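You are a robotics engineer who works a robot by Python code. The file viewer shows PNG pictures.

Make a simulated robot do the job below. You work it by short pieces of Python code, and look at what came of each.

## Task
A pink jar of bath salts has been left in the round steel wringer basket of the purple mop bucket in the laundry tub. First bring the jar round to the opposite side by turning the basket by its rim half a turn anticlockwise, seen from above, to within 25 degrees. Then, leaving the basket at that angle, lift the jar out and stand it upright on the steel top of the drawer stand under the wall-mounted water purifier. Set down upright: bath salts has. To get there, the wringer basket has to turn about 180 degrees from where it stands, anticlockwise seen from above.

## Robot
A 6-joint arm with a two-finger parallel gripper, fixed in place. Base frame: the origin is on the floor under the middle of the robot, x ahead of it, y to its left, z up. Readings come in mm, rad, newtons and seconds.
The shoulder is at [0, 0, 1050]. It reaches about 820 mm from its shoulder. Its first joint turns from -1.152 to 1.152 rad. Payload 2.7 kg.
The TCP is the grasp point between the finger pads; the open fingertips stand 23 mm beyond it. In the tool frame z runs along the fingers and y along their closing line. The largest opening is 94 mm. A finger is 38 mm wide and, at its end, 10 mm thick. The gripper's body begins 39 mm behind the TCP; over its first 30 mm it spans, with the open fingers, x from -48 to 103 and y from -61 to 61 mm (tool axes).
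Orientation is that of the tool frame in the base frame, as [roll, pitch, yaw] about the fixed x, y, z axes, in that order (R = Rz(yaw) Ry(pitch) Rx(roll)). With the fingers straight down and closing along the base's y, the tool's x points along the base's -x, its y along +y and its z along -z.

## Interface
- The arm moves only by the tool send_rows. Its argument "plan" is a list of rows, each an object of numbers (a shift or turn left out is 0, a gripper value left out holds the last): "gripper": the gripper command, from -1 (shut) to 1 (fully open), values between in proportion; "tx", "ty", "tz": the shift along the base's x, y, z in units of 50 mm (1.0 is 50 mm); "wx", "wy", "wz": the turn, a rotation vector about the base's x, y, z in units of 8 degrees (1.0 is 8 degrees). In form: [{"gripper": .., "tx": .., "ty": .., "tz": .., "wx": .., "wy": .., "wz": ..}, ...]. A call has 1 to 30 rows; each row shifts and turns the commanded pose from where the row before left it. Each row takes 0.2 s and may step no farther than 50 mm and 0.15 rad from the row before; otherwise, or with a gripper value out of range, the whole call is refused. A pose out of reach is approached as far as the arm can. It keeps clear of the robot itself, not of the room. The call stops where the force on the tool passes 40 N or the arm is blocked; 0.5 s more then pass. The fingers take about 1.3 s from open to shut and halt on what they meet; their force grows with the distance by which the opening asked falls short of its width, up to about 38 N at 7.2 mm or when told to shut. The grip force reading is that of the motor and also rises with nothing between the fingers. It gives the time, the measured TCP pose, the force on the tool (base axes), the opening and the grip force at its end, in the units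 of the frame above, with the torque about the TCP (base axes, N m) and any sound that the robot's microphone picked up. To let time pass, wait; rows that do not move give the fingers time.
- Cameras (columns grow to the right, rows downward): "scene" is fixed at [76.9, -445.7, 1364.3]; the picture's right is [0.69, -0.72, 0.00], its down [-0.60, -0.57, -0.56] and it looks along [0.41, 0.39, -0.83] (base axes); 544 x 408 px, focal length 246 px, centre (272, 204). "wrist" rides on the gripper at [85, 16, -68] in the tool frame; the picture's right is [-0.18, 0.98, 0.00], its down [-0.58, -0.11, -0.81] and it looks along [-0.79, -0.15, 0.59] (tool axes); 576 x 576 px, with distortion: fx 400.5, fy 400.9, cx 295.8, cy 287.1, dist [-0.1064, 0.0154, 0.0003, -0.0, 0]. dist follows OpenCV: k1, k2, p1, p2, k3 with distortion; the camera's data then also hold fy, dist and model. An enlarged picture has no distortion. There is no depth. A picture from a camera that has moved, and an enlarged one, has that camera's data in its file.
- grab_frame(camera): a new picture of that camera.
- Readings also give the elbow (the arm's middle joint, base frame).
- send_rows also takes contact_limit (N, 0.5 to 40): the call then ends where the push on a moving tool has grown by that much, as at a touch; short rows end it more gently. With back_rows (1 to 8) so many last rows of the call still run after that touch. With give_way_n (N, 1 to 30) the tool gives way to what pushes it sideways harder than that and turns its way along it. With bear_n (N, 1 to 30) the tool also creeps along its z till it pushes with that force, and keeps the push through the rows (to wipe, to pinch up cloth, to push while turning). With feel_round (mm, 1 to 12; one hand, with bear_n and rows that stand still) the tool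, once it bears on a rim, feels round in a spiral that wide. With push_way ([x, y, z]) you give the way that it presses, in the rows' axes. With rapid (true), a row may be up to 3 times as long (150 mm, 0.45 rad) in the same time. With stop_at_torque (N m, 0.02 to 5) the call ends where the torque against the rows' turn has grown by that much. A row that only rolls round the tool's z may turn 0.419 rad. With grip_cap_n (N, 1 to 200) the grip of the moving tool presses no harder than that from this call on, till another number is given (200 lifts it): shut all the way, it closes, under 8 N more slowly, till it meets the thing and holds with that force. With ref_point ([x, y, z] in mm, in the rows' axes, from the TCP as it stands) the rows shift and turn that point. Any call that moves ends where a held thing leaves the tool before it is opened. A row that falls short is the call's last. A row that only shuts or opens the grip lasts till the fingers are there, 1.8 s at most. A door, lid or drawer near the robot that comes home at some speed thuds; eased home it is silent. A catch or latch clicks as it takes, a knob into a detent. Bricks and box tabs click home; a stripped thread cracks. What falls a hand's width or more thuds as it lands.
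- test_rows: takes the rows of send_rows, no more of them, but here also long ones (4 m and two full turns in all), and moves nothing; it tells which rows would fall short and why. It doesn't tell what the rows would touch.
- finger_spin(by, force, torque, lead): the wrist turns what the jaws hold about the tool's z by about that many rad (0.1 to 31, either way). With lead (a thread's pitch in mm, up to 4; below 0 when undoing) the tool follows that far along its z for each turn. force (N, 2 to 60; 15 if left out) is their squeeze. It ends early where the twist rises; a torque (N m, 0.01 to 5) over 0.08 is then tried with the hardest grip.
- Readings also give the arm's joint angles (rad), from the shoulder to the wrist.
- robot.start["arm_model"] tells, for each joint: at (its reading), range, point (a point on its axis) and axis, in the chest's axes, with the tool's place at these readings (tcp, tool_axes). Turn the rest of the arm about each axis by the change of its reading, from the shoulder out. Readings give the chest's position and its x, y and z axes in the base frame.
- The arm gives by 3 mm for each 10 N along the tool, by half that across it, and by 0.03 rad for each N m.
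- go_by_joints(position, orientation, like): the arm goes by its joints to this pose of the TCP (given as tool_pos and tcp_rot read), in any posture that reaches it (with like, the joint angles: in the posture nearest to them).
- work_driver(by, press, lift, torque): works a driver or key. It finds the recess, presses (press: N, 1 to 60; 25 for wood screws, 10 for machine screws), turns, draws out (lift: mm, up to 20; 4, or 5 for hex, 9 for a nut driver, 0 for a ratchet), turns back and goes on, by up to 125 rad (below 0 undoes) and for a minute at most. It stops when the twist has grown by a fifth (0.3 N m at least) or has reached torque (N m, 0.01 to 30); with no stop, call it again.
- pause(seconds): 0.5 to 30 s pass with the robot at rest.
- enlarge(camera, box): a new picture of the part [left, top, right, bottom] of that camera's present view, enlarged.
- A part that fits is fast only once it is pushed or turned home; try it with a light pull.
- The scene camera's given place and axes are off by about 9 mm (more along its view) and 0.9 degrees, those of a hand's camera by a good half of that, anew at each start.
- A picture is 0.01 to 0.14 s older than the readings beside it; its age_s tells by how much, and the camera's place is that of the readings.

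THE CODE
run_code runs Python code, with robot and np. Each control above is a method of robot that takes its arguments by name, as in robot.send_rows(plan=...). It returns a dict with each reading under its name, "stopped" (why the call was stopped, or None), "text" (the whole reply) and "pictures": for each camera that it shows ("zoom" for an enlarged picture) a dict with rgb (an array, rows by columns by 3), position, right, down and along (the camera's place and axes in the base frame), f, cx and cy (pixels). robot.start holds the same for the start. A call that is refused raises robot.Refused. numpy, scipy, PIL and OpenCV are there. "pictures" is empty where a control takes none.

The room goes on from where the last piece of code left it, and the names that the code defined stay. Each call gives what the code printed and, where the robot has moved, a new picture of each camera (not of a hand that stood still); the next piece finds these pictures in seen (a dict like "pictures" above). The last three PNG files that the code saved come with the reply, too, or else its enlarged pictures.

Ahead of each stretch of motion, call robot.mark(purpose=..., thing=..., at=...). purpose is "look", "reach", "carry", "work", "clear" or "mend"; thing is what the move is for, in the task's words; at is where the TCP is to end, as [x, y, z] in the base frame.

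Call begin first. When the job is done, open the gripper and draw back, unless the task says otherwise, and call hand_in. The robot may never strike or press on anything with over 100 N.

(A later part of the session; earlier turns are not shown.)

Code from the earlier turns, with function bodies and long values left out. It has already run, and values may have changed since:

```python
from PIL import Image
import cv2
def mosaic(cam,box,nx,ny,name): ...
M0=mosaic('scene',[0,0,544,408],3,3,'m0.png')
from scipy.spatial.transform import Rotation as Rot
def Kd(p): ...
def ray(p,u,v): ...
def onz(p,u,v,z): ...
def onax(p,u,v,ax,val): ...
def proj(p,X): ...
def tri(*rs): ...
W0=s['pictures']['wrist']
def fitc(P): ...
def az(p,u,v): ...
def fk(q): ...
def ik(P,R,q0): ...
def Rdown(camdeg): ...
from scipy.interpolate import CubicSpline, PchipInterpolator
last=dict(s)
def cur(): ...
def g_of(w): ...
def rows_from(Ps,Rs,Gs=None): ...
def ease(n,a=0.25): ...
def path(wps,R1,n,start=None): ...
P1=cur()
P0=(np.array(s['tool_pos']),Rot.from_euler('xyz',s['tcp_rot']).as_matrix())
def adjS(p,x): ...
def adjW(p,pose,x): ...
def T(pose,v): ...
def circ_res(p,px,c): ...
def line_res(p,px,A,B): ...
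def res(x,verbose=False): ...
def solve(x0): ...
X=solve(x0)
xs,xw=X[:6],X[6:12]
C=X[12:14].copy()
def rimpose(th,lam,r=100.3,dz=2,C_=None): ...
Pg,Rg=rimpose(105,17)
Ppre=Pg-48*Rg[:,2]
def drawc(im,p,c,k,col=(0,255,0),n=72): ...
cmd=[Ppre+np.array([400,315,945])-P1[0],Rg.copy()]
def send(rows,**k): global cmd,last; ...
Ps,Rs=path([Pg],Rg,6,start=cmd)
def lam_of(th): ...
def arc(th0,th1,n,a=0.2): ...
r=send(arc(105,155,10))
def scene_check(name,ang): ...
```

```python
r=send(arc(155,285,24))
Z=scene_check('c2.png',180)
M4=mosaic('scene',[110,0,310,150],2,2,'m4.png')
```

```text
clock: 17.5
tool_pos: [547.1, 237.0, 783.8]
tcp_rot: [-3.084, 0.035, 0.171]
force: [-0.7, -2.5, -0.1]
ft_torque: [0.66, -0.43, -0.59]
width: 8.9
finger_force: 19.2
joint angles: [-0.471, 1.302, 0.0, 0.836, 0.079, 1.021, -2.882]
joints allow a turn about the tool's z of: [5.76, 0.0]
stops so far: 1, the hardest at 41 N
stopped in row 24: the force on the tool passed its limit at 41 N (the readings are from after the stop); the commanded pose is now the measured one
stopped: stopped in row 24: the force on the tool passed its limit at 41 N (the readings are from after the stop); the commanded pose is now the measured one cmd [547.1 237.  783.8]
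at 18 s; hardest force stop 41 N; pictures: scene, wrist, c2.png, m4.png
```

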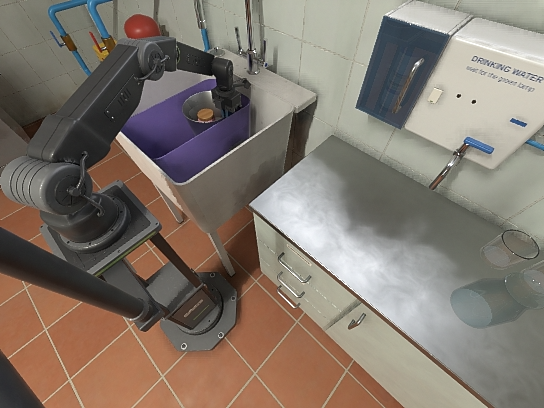

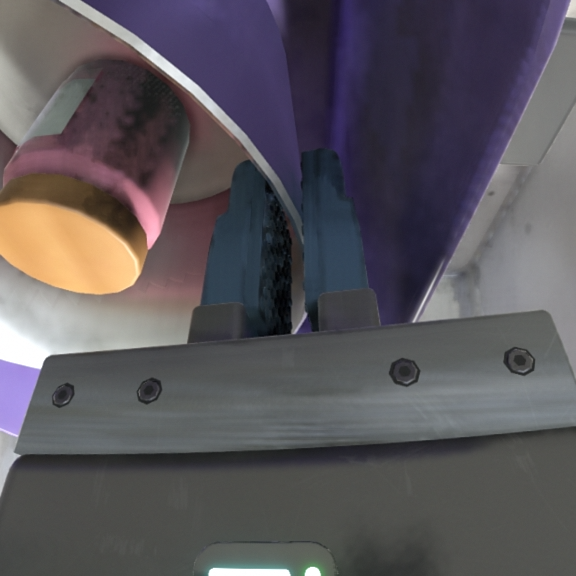

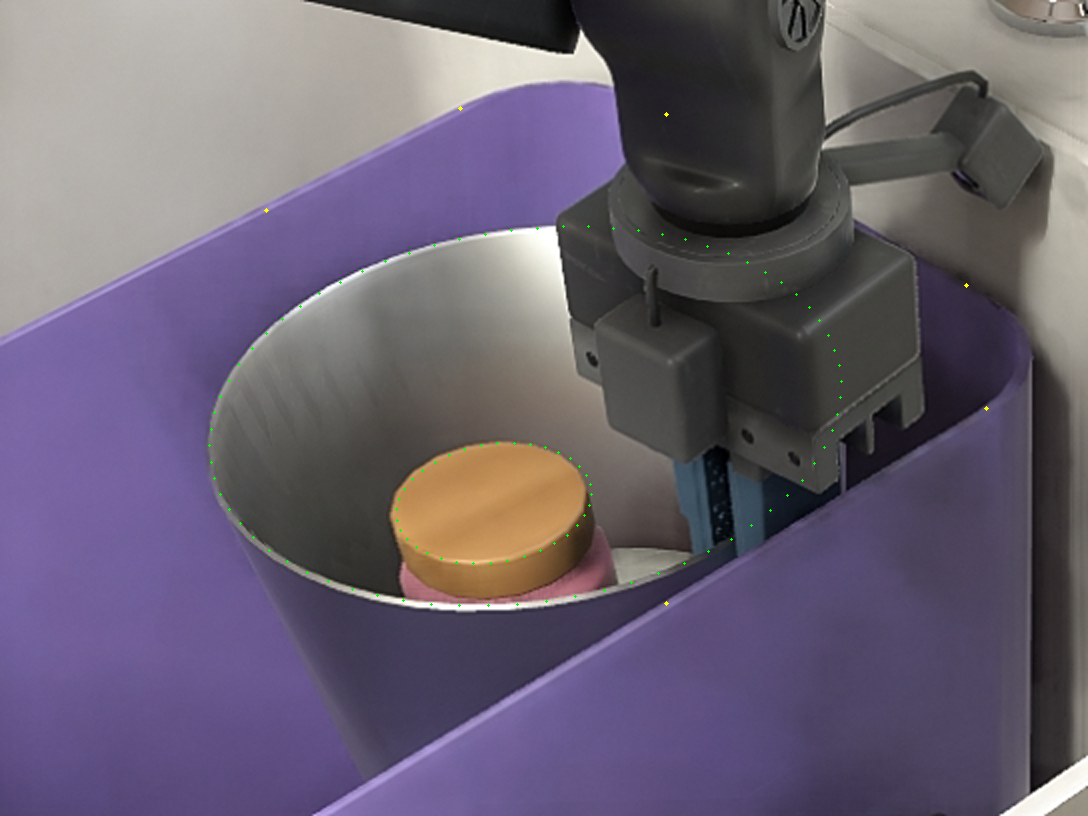

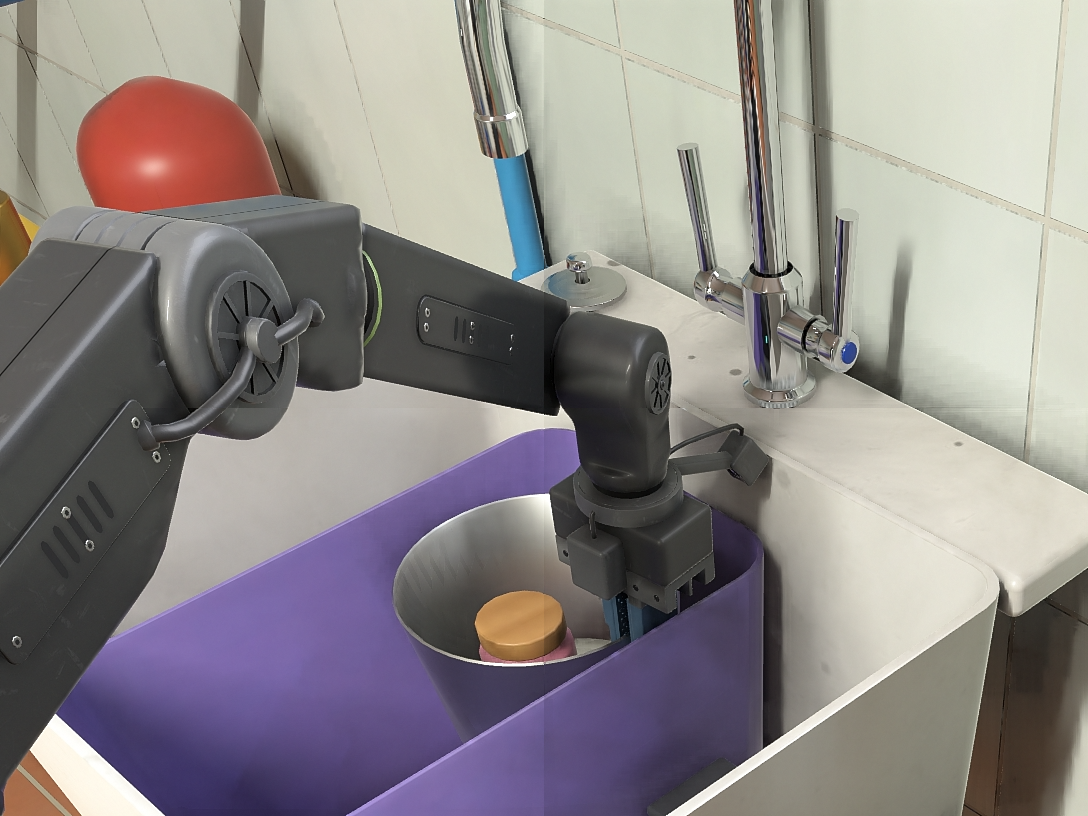

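```python
lp=np.array([(500,442),(440,455),(400,486),(391,516),(412,548),(470,562),(530,552),(575,522),(587,492),(562,457)])/2
c,_=fitc([onz(adjS(Z,xs),u,v,X[18]) for u,v in lp]);print(c,np.degrees(np.arctan2(*(c[:2]-C)[::-1])),np.linalg.norm(c[:2]-C))
J=c[:2].copy()
robot.mark(purpose='clear',thing='rim of the wringer basket',at=[540,238,826])
r=send([dict(gripper=g_of(19))])
```

```text
[507.326 338.591  32.412] 174.9089329944089 22.40598363464492
clock: 18.5
tool_pos: [548.5, 238.3, 783.7]
tcp_rot: [-3.104, 0.046, 0.186]
force: [-1.2, 0.1, -0.5]
mean force: [-3.86, -2.27, 1.13]
ft_torque: [0.0, 0.0, 0.01]
width: 19.3
finger_force: 0.1
joint angles: [-0.478, 1.312, 0.0, 0.819, 0.056, 1.044, -2.878]
joints allow a turn about the tool's z of: [5.76, 0.0]
stops so far: 1, the hardest at 41 N
stopped: None cmd [547.1 237.  783.8]
at 19 s; pictures: scene, wrist
```

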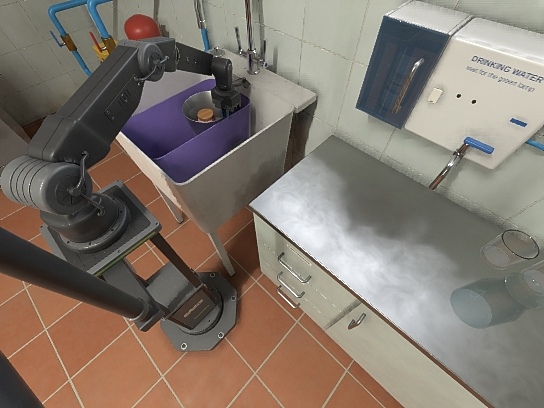

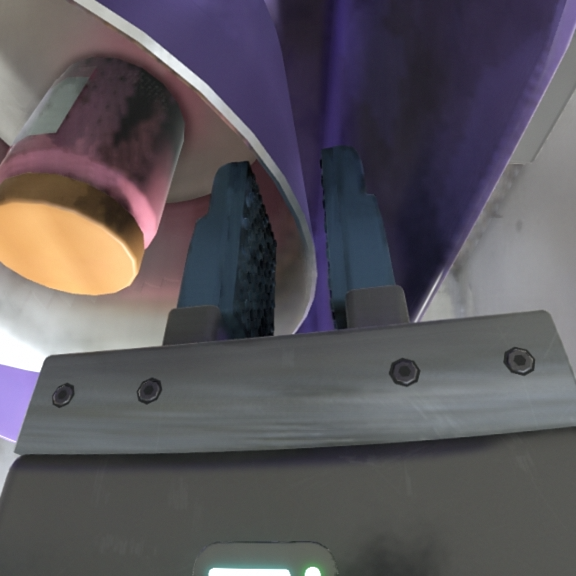

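```python
cmd=[np.array([547.8,237.6,783.8]),cur()[1]]
Rj=Rot.from_rotvec([0,-np.radians(8),0]).as_matrix()@Rdown(0)
Pj=np.r_[507.8,338.3,728.]
Ppj=np.r_[Pj[:2],800.]
Ps=[cmd[0],[546,237.1,791],[544,236.3,805],[541,237,819],[536,246,828],[529,265,830],[522,287,829],[516,308,826],[511,325,821],[508.8,334,814],[507.9,337.7,806],Ppj]
fr=[0,0,0,.03,.15,.33,.52,.7,.85,.95,1,1]
rv=Rot.from_matrix(Rj@cmd[1].T).as_rotvec()
Rs=[Rot.from_rotvec(rv*f).as_matrix()@cmd[1] for f in fr]
Gs=[None]*5+[1]*7
rows=rows_from(Ps,Rs,Gs)
q=np.array(last['joint angles'])
for P,R in zip(Ps,Rs):
    q=ik(np.array(P),R,q);print(q,'wrist',fk(q)[2][5],'cam corner',np.array(P)+R@[118,17,-76])
print(robot.test_rows(plan=rows)['text'])
robot.mark(purpose='reach',thing='pink jar of bath salts',at=[float(v) for v in Pj])
r=send(rows)
```

```text
[-0.476  1.315  0.     0.815  0.057  1.045 -2.88 ] wrist [556.727 232.755 955.5  ] cam corner [670.715 240.537 853.602]
[-0.477  1.29   0.     0.843  0.057  1.043 -2.879] wrist [554.927 232.255 962.7  ] cam corner [668.915 240.037 860.802]
[-0.477  1.249  0.     0.88   0.057  1.047 -2.879] wrist [552.927 231.455 976.7  ] cam corner [666.915 239.237 874.802]
[-0.482  1.205  0.     0.923  0.054  1.042 -2.867] wrist [548.928 232.212 990.751] cam corner [663.533 239.29  889.494]
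[-0.503  1.168  0.     0.97   0.04   1.012 -2.818] wrist [539.934 241.496 999.896] cam corner [656.929 245.73  901.247]
[-0.543  1.15   0.     1.002  0.016  0.967 -2.732] wrist [ 526.952  261.09  1001.943] cam corner [647.301 260.973 907.315]
[-0.588  1.148  0.     1.016 -0.015  0.928 -2.634] wrist [ 513.666  283.935 1000.771] cam corner [637.243 279.124 910.523]
[-0.63   1.157  0.     1.014 -0.05   0.897 -2.537] wrist [501.751 305.94  997.397] cam corner [628.085 296.597 911.417]
[-0.665  1.172  0.     1.007 -0.083  0.873 -2.454] wrist [491.863 323.928 991.929] cam corner [620.263 310.753 909.587]
[-0.683  1.191  0.     0.998 -0.107  0.854 -2.401] wrist [486.428 333.661 984.539] cam corner [616.089 317.907 904.659]
[-0.691  1.209  0.     0.99  -0.12   0.838 -2.375] wrist [483.919 337.75  976.32 ] cam corner [614.174 320.7   897.683]
[-0.692  1.223  0.     0.982 -0.121  0.832 -2.373] wrist [483.819 338.35  970.32 ] cam corner [614.074 321.3   891.683]
every row is in reach
clock: 21.1
tool_pos: [508.3, 338.5, 801.8]
tcp_rot: [3.141, -0.127, 0.007]
force: [-0.8, -1.0, 0.8]
ft_torque: [0.0, 0.0, -0.03]
width: 94.1
finger_force: 0.0
joint angles: [-0.689, 1.225, 0.0, 0.972, -0.106, 0.848, -2.391]
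joints allow a turn about the tool's z of: [5.411, -0.524]
stops so far: 1, the hardest at 41 N
stopped: None cmd [507.8 338.3 800. ]
at 21 s; pictures: scene, wrist
```

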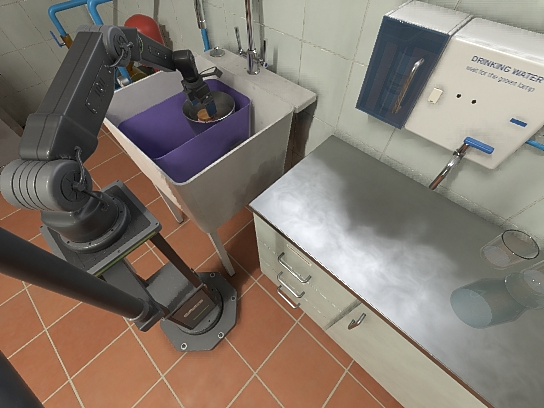

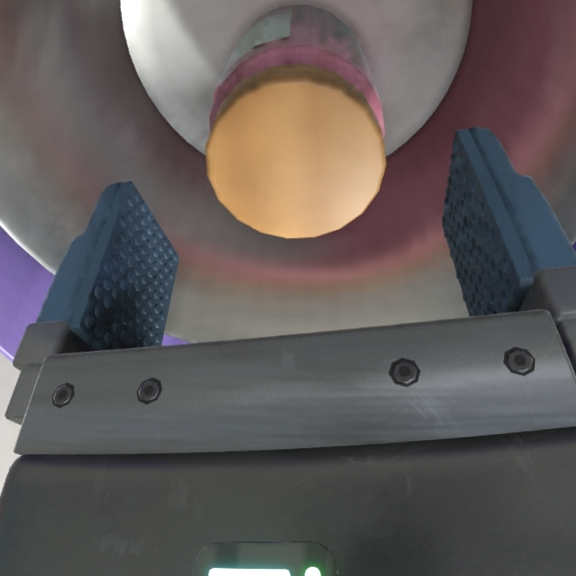

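```python
W5=seen['wrist'];P5=cur();pc=adjW(W5,P5,xw)
lp=[(207,165),(215,125),(250,92),(300,81),(350,97),(378,128),(385,165),(368,205),(335,230),(290,238),(250,226),(220,198)]
print('lid',fitc([onz(pc,u,v,756) for u,v in lp]))
print('floor',fitc([onz(pc,u,v,661) for u,v in [(121,5),(127,50),(148,100),(180,137),(203,154),(390,153),(430,115),(460,63),(473,5)]]))
print('rim',fitc([onz(pc,u,v,782) for u,v in [(1,226),(25,251),(54,274),(165,336),(188,343)]]),[np.linalg.norm(onz(pc,u,v,782)[:2]-C) for u,v in [(1,226),(25,251),(54,274),(165,336)]])
# camera housing model, checked on the scene picture
rt=np.array([-.185,.983,0]);dn=np.array([-.581,-.109,-.806]);al=np.array([-.792,-.149,.592])
cube=np.array([np.array([85,16,-68])+a*rt+b*dn-c*al for a in(-13,13) for b in(-13,13) for c in(2,26)])
Z5=robot.enlarge(camera='scene',box=[155,50,255,125])['pictures']['zoom']
im=cv2.resize(Z5['rgb'],None,fx=2,fy=2,interpolation=cv2.INTER_CUBIC)
for u,v in proj(adjS(Z5,xs),T(P5,cube)):cv2.circle(im,(int(2*u),int(2*v)),2,(0,255,0),-1)
Image.fromarray(im).save('c3.png')
G=T((Pj,P5[1]),cube);print(np.c_[G,np.linalg.norm(G[:,:2]-C,axis=1)])
```

```text
lid (array([509.837, 339.242,  31.756]), np.float64(0.2786582307128924))
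floor (array([531.856, 338.1  ,  87.557]), np.float64(1.1507548826351695))
rim (array([531.637, 335.202, 105.561]), np.float64(0.3249856031446825)) [np.float64(103.927531306725), np.float64(104.13072217636703), np.float64(103.29010740536985), np.float64(103.39978905887705)]
[[596.161 334.017 798.464  66.567]
 [613.24  330.569 814.967  83.814]
 [578.503 336.74  817.336  48.859]
 [595.582 333.292 833.839  66.022]
 [591.566 308.426 797.87   68.032]
 [608.646 304.978 814.373  85.097]
 [573.909 311.149 816.742  51.061]
 [590.988 307.701 833.245  67.812]]
at 21 s; pictures: c3.png
```

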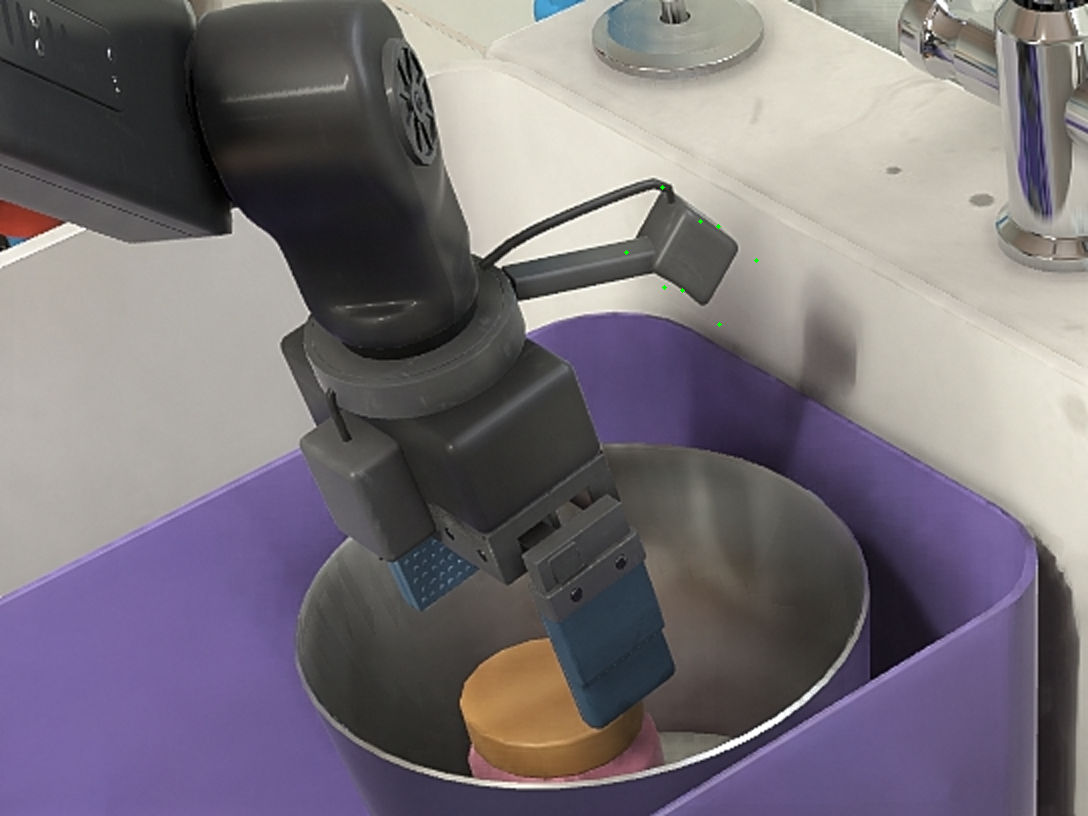

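```python
cmd=list(cur())
Pj=np.array([508.4,338.9,727.5])
Ps,Rs=path([Pj],cmd[1],7,start=cmd)
r=send(rows_from(Ps,Rs))
if r['stopped'] is None and np.linalg.norm(r['force'])<4:
    r=send([dict(gripper=-1)],grip_cap_n=25)
```

```text
clock: 22.8
tool_pos: [508.8, 339.4, 726.0]
tcp_rot: [3.141, -0.127, 0.007]
force: [-0.1, -0.4, -0.2]
ft_torque: [0.0, 0.01, 0.02]
width: 94.1
finger_force: 0.1
joint angles: [-0.691, 1.415, 0.0, 0.833, -0.112, 0.796, -2.384]
joints allow a turn about the tool's z of: [5.236, -0.524]
stops so far: 1, the hardest at 41 N
stopped: None cmd [508.4 338.9 727.5]
clock: 24.4
tool_pos: [508.9, 339.3, 726.0]
tcp_rot: [-3.141, -0.129, 0.001]
force: [0.7, 0.3, 0.9]
mean force: [-0.19, -0.09, -0.04]
ft_torque: [-0.02, -0.04, 0.03]
width: 70.3
finger_force: 22.0
joint angles: [-0.689, 1.417, 0.0, 0.833, -0.113, 0.796, -2.377]
joints allow a turn about the tool's z of: [5.236, -0.524]
stops so far: 1, the hardest at 41 N
stopped: None cmd [508.4 338.9 727.5]
at 24 s; pictures: scene, wrist
```

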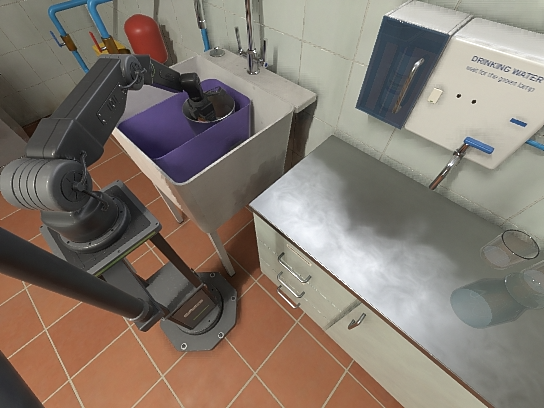

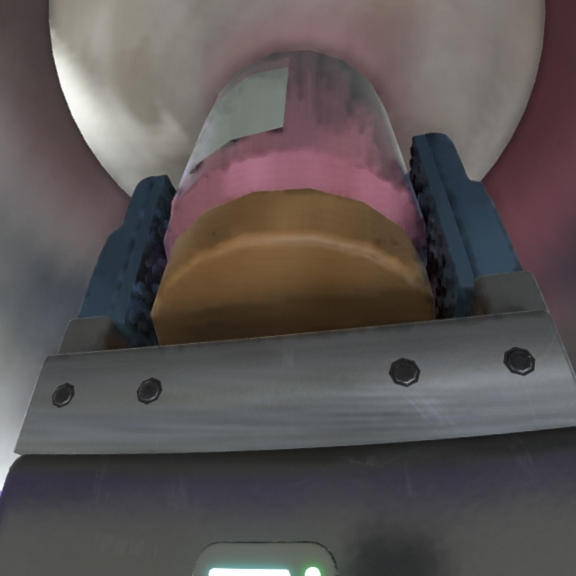

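```python
W6=seen['wrist'];P6=cur()
Mc=adjS(M0,xs);Wc0=adjW(W0,P0,xw)
for z in[715,725,735,745]:
    print(z,'scene',onz(Mc,748,612,z),onz(Mc,998,404,z),'wrist',onz(Wc0,332,10,z),onz(Wc0,361,320,z),onz(Wc0,210,3,z))
print('glass',onz(Mc,1485,770,728),'carafe',onz(Mc,1412,925,728))
print('purifier back-bottom-left on wall',onax(Mc,1110,345,0,790))
for x in[560,600,640,680]:print('purifier front if x',x,onax(Mc,1068,322,0,x),onax(Mc,1152,50,0,x),'tap tip',onax(Mc,1295,565,0,x))
W=np.array([cmd[0],[507,339,770],[502,338,830],[482,325,880],[445,255,918],[415,130,955],[410,10,962],[425,-110,938],[452,-215,880],[466,-255,835],[468,-260,812]],float)
d=np.r_[0,np.cumsum(np.linalg.norm(np.diff(W,axis=0),axis=1))];print('len',d[-1]);cs=PchipInterpolator(d/d[-1],W)
def carry(u):
    f=np.clip((u-.17)/.73,0,1);f=f*f*(3-2*f)
    return cs(u),Rot.from_rotvec([0,0,-np.radians(55)*f]).as_matrix()@cmd[1]
q=np.array(last['joint angles'])
def dsp(P):
    P=np.atleast_2d(P);return np.min(np.sqrt(np.maximum(np.linalg.norm(P[:,:2]-[536,270],axis=1)-13,0)**2+np.maximum(1064-P[:,2],0)**2))
U=ease(28,.25)
for u in U:
    P,R=carry(u);q=ik(P,R,q);w=fk(q)[2][5]
    print(P.round(),'q7 %.2f'%q[6],'cam-spout %.0f wrist axis-spout %.0f jar bottom %.0f jar edge r %.0f'%(dsp(T((P,R),cube)),dsp(w),P[2]-65,np.linalg.norm(P[:2]-C)+35))
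PR=[carry(u) for u in U];rows_c=rows_from([p for p,_ in PR],[r for _,r in PR])
print(max(50*np.linalg.norm([r['tx'],r['ty'],r['tz']]) for r in rows_c),robot.test_rows(plan=rows_c)['text'])
```

```text
715 scene [341.381 -89.327 715.   ] [797.152 -89.444 715.   ] wrist [356.984 -92.015 715.   ] [752.918 -95.614 715.   ] [ 337.557 -168.97   715.   ]
725 scene [337.324 -94.86  725.   ] [786.154 -94.976 725.   ] wrist [353.613 -92.265 725.   ] [735.972 -95.74  725.   ] [ 334.852 -166.581  725.   ]
735 scene [ 333.267 -100.394  735.   ] [ 775.155 -100.508  735.   ] wrist [350.241 -92.515 735.   ] [719.026 -95.866 735.   ] [ 332.146 -164.193  735.   ]
745 scene [ 329.21  -105.928  745.   ] [ 764.157 -106.04   745.   ] wrist [346.87  -92.764 745.   ] [702.08  -95.992 745.   ] [ 329.441 -161.804  745.   ]
glass [ 677.086 -713.798  728.   ] carafe [ 494.56 -713.95  728.  ]
purifier back-bottom-left on wall [ 790.    -206.471  867.6  ]
purifier front if x 560 [ 560.    -248.977 1031.735] [ 560.    -248.909 1203.791] tap tip [ 560.    -476.594  934.114]
purifier front if x 600 [ 600.    -232.177 1003.705] [ 600.    -232.104 1189.952] tap tip [ 600.    -478.567  898.033]
purifier front if x 640 [ 640.    -215.378  975.676] [ 640.    -215.299 1176.113] tap tip [ 640.    -480.541  861.952]
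purifier front if x 680 [ 680.    -198.578  947.646] [ 680.    -198.494 1162.274] tap tip [ 680.    -482.514  825.871]
len 831.7219582815984
[508. 339. 728.] q7 -2.38 cam-spout 238 wrist axis-spout 181 jar bottom 662 jar edge r 56
[508. 339. 730.] q7 -2.38 cam-spout 235 wrist axis-spout 178 jar bottom 665 jar edge r 56
[508. 339. 739.] q7 -2.38 cam-spout 227 wrist axis-spout 171 jar bottom 674 jar edge r 57
[508. 339. 753.] q7 -2.38 cam-spout 213 wrist axis-spout 158 jar bottom 688 jar edge r 57
[507. 339. 773.] q7 -2.39 cam-spout 194 wrist axis-spout 141 jar bottom 708 jar edge r 58
[505. 339. 798.] q7 -2.39 cam-spout 168 wrist axis-spout 120 jar bottom 733 jar edge r 59
[502. 338. 829.] q7 -2.39 cam-spout 139 wrist axis-spout 99 jar bottom 764 jar edge r 63
[490. 331. 865.] q7 -2.38 cam-spout 100 wrist axis-spout 83 jar bottom 800 jar edge r 75
[474. 315. 891.] q7 -2.37 cam-spout 69 wrist axis-spout 82 jar bottom 826 jar edge r 95
[455. 281. 908.] q7 -2.36 cam-spout 50 wrist axis-spout 90 jar bottom 843 jar edge r 128
[442. 245. 922.] q7 -2.34 cam-spout 44 wrist axis-spout 105 jar bottom 857 jar edge r 162
[430. 209. 936.] q7 -2.31 cam-spout 73 wrist axis-spout 127 jar bottom 871 jar edge r 197
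[421. 172. 947.] q7 -2.29 cam-spout 115 wrist axis-spout 152 jar bottom 882 jar edge r 233
[415. 133. 955.] q7 -2.27 cam-spout 158 wrist axis-spout 179 jar bottom 890 jar edge r 268
[413.  94. 958.] q7 -2.26 cam-spout 201 wrist axis-spout 207 jar bottom 893 jar edge r 304
[411.  55. 961.] q7 -2.25 cam-spout 246 wrist axis-spout 238 jar bottom 896 jar edge r 341
[410.  15. 962.] q7 -2.25 cam-spout 291 wrist axis-spout 269 jar bottom 897 jar edge r 378
[412. -24. 959.] q7 -2.26 cam-spout 335 wrist axis-spout 301 jar bottom 894 jar edge r 415
[417. -64. 951.] q7 -2.27 cam-spout 378 wrist axis-spout 333 jar bottom 886 jar edge r 451
[ 423. -101.  941.] q7 -2.29 cam-spout 419 wrist axis-spout 364 jar bottom 876 jar edge r 486
[ 431. -137.  928.] q7 -2.32 cam-spout 457 wrist axis-spout 395 jar bottom 863 jar edge r 519
[ 439. -173.  910.] q7 -2.35 cam-spout 495 wrist axis-spout 426 jar bottom 845 jar edge r 552
[ 448. -203.  890.] q7 -2.39 cam-spout 527 wrist axis-spout 453 jar bottom 825 jar edge r 580
[ 456. -226.  871.] q7 -2.43 cam-spout 553 wrist axis-spout 475 jar bottom 806 jar edge r 603
[ 462. -245.  853.] q7 -2.47 cam-spout 575 wrist axis-spout 493 jar bottom 788 jar edge r 620
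[ 466. -254.  837.] q7 -2.48 cam-spout 588 wrist axis-spout 503 jar bottom 772 jar edge r 629
[ 467. -258.  824.] q7 -2.49 cam-spout 594 wrist axis-spout 509 jar bottom 759 jar edge r 633
[ 468. -260.  815.] q7 -2.49 cam-spout 598 wrist axis-spout 511 jar bottom 750 jar edge r 634
[ 468. -260.  812.] q7 -2.49 cam-spout 599 wrist axis-spout 512 jar bottom 747 jar edge r 635
41.7820401891374 every row is in reach
at 24 s; pictures: scene, wrist
```

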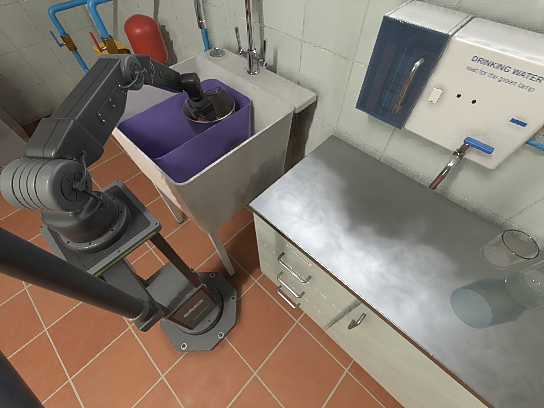

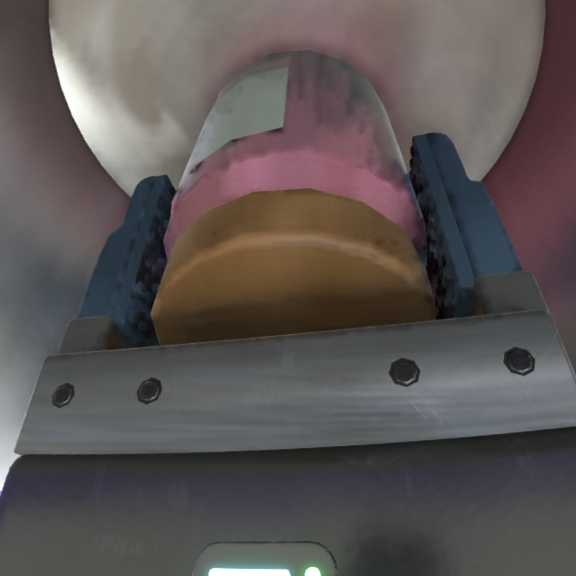

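```python
robot.mark(purpose='carry',thing='pink jar of bath salts',at=[468,-260,790])
r=send(rows_c)
Z=scene_check('c4.png',176)
```

```text
clock: 30.4
tool_pos: [467.3, -259.2, 810.4]
tcp_rot: [-3.14, -0.132, -0.959]
force: [0.5, -0.3, -3.2]
ft_torque: [-0.04, -0.03, 0.02]
width: 70.3
finger_force: 21.4
joint angles: [0.394, 0.977, 0.0, 1.473, -0.126, 0.583, -2.478]
joints allow a turn about the tool's z of: [5.411, -0.524]
stops so far: 1, the hardest at 41 N
stopped: None cmd [ 468. -260.  812.]
at 30 s; pictures: scene, wrist, c4.png
```

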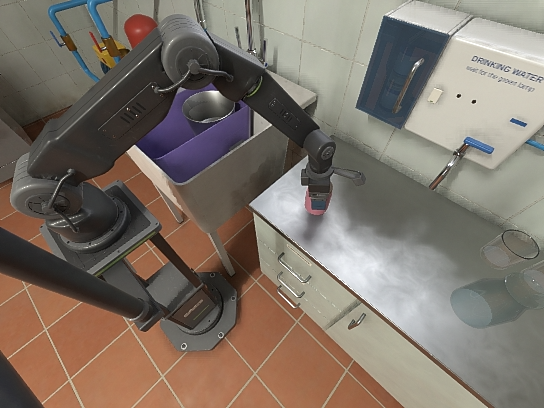

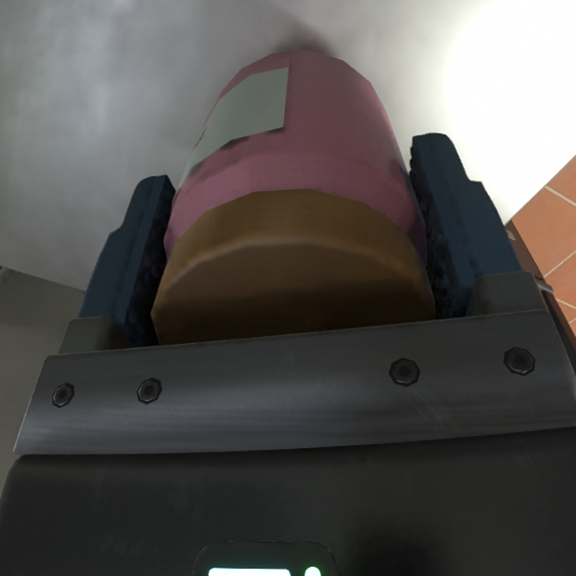

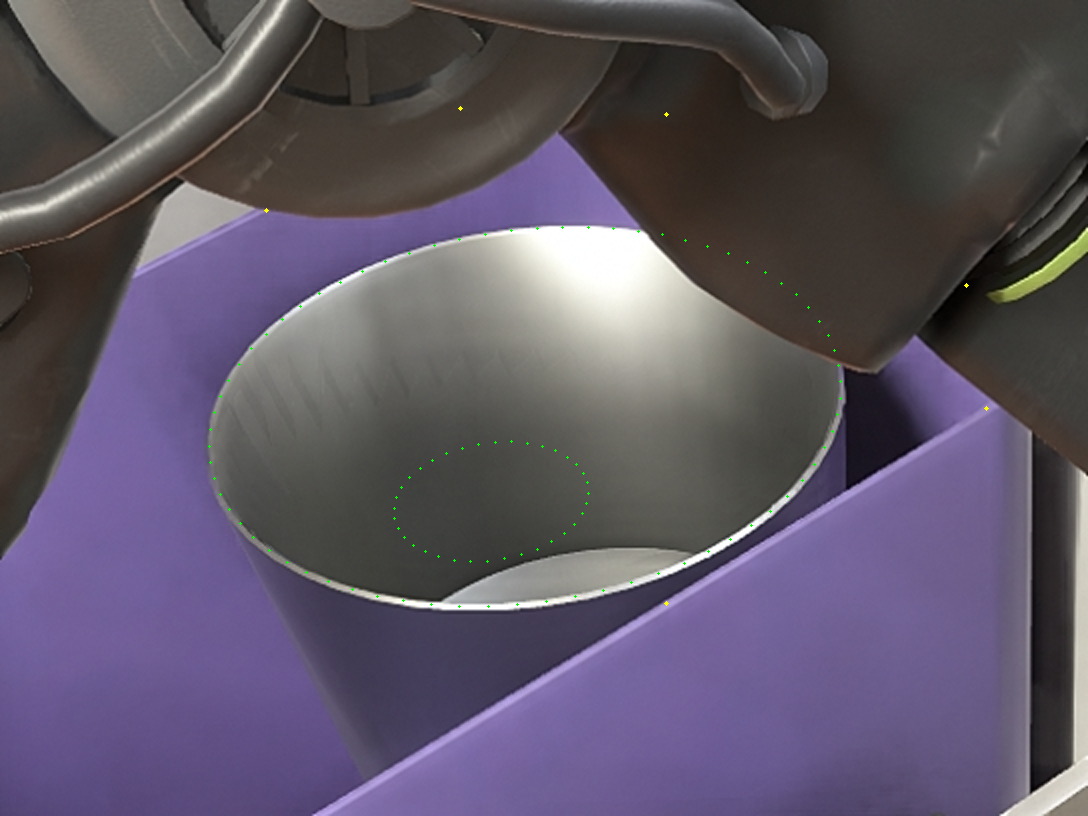

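```python
r=send([dict(tz=-d/50) for d in [4,5,4]+[2]*12],contact_limit=3)
```

```text
clock: 32.9
tool_pos: [466.6, -261.1, 789.4]
tcp_rot: [3.141, -0.131, -0.956]
force: [0.1, 0.1, -3.3]
ft_torque: [0.0, 0.02, -0.01]
width: 70.3
finger_force: 21.8
joint angles: [0.396, 1.028, 0.0, 1.45, -0.129, 0.555, -2.475]
joints allow a turn about the tool's z of: [5.411, -0.524]
stops so far: 1, the hardest at 41 N
stopped in row 10: the force on the tool changed by as much as was asked; the commanded pose now lies on the row's line, as far along as the tool got
stopped: stopped in row 10: the force on the tool changed by as much as was asked; the commanded pose now lies on the row's line, as far along as the tool got cmd [ 466.6 -261.1  789.4]
at 33 s; pictures: scene, wrist
```

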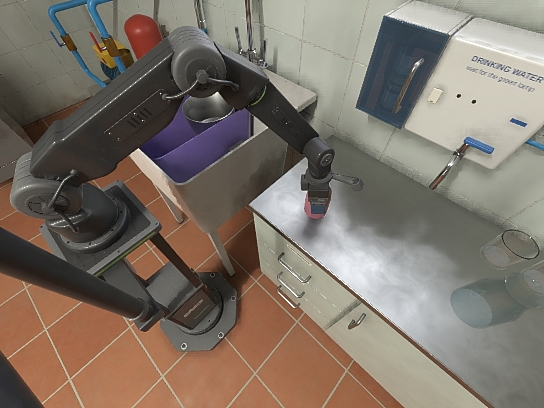

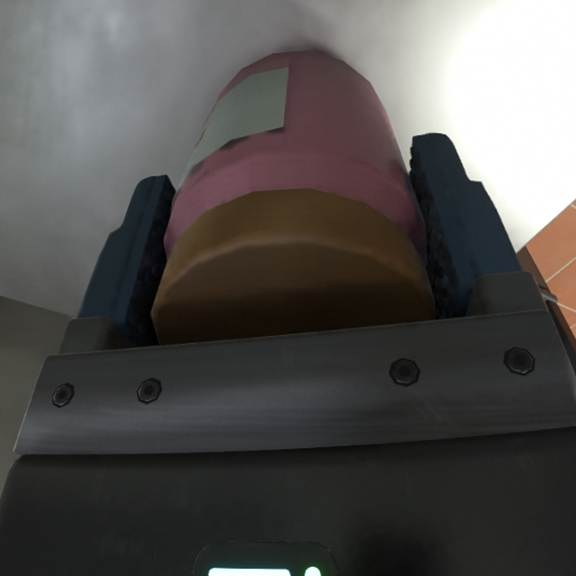

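```python
r=send([dict(tz=-1.3/50),{},{}])
if r['force'][2]>-1.8:
    robot.mark(purpose='clear',thing='pink jar of bath salts',at=[425,-205,935])
    r=send([dict(gripper=1)])
    if r['width']>88:
        P=cmd[0]
        Ps,Rs=path([P+[0,0,35],P+[-3,3,70],[425,-205,935]],cmd[1],9,start=cmd)
        r=send(rows_from(Ps,Rs))
        Z=scene_check('c5.png',176)
        Zj=robot.enlarge(camera='scene',box=[250,135,390,240])['pictures']['zoom']
        Image.fromarray(Zj['rgb']).resize((1088,816),Image.BICUBIC).save('j.png')
```

```text
clock: 33.5
tool_pos: [466.6, -261.1, 789.4]
tcp_rot: [3.141, -0.13, -0.956]
force: [-0.3, -0.4, -0.8]
mean force: [-0.23, 0.29, -0.03]
ft_torque: [-0.02, 0.08, 0.01]
width: 70.3
finger_force: 22.7
joint angles: [0.396, 1.028, 0.0, 1.45, -0.129, 0.555, -2.475]
joints allow a turn about the tool's z of: [5.411, -0.524]
stops so far: 1, the hardest at 41 N
stopped: None cmd [ 466.6 -261.1  788.1]
clock: 34.5
tool_pos: [467.0, -261.2, 788.0]
tcp_rot: [-3.141, -0.13, -0.956]
force: [0.6, -0.1, -0.5]
mean force: [-0.44, 0.23, 0.28]
ft_torque: [0.0, 0.04, 0.02]
width: 94.1
finger_force: 0.0
joint angles: [0.396, 1.031, 0.0, 1.449, -0.129, 0.553, -2.475]
joints allow a turn about the tool's z of: [5.411, -0.524]
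stops so far: 1, the hardest at 41 N
stopped: None cmd [ 466.6 -261.1  788.1]
clock: 36.7
tool_pos: [424.6, -205.3, 936.4]
tcp_rot: [-3.141, -0.131, -0.959]
force: [0.8, 0.9, 0.2]
ft_torque: [-0.01, 0.03, -0.02]
width: 94.1
finger_force: 0.1
joint angles: [0.319, 0.571, 0.0, 1.768, -0.12, 0.7, -2.416]
joints allow a turn about the tool's z of: [5.411, -0.524]
stops so far: 1, the hardest at 41 N
stopped: None cmd [ 425. -205.  935.]
at 37 s; pictures: scene, wrist, c5.png, j.png
```

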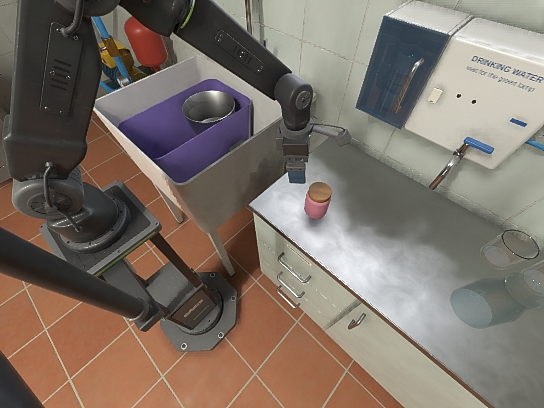

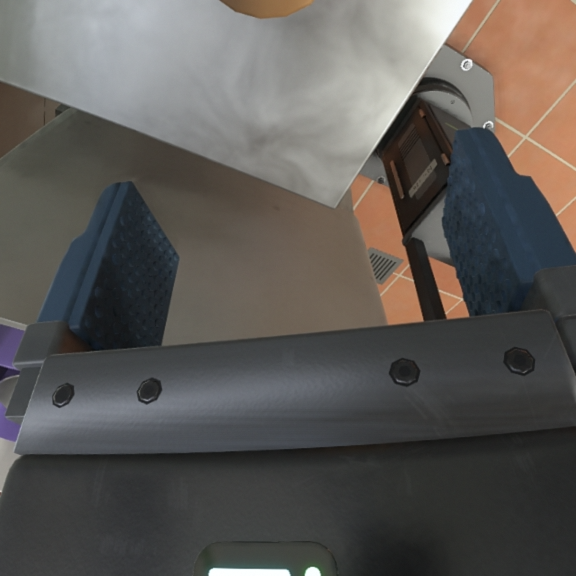

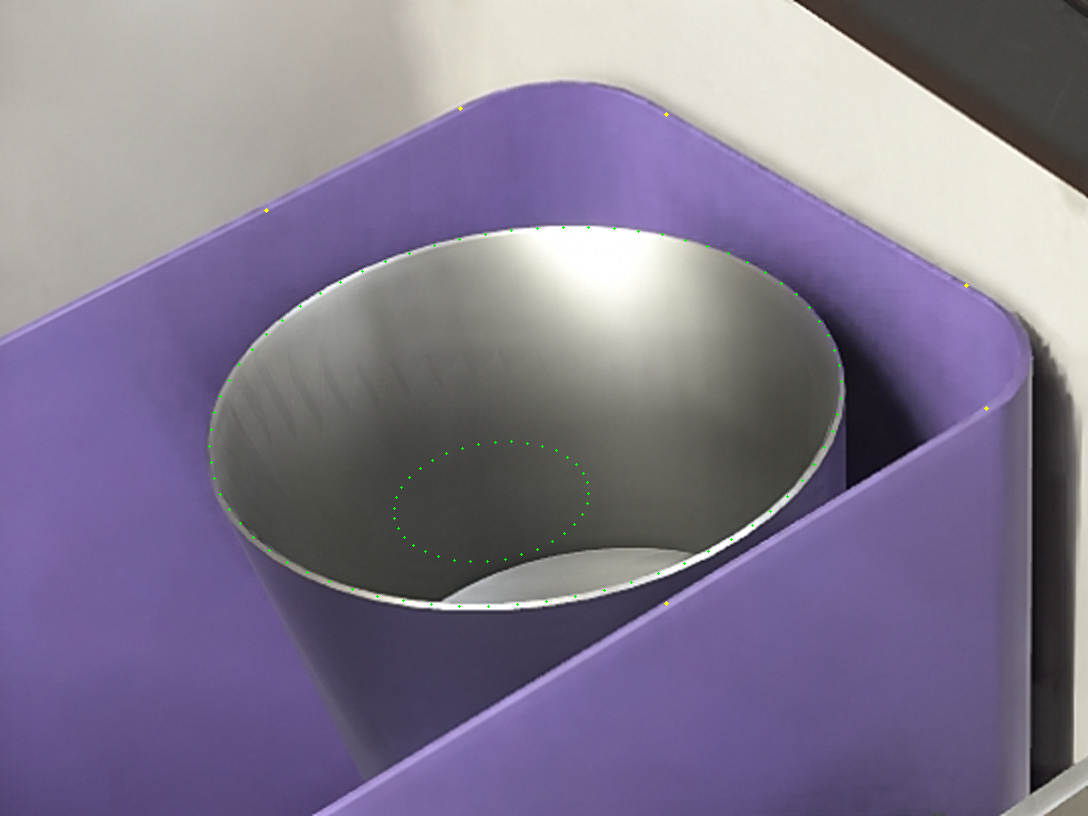

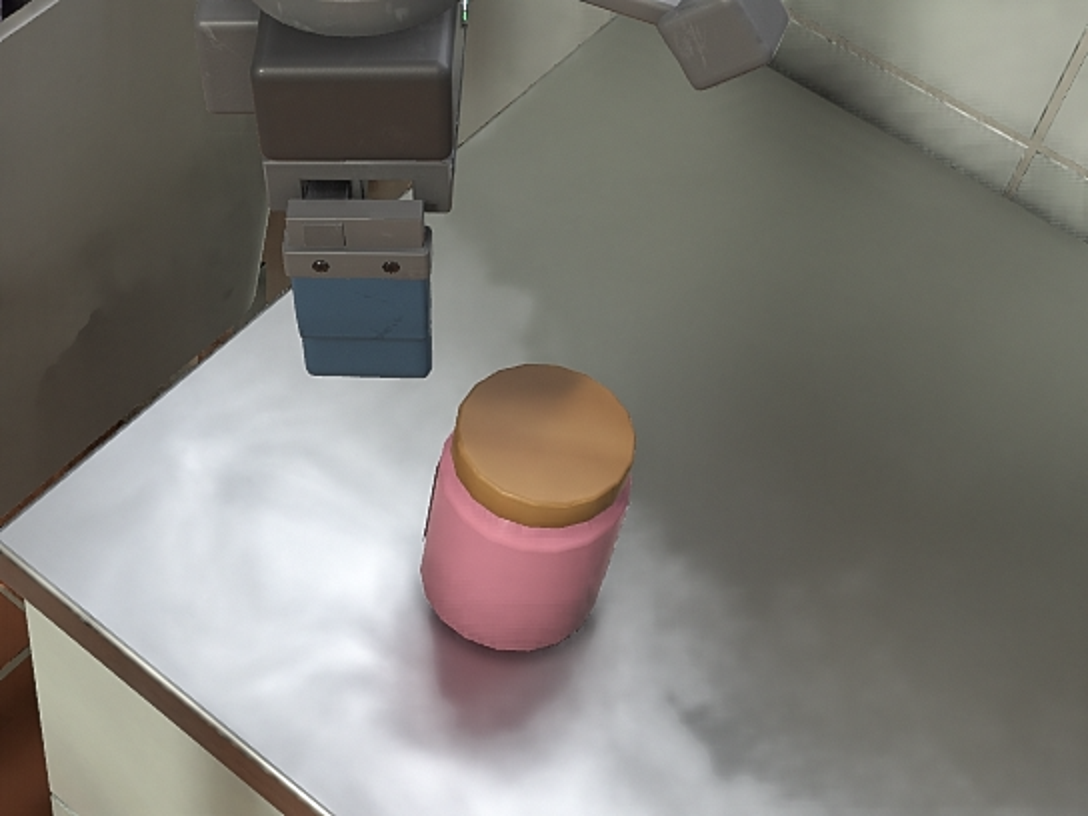

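Request:
hand_in()

```text
Handed in.
```

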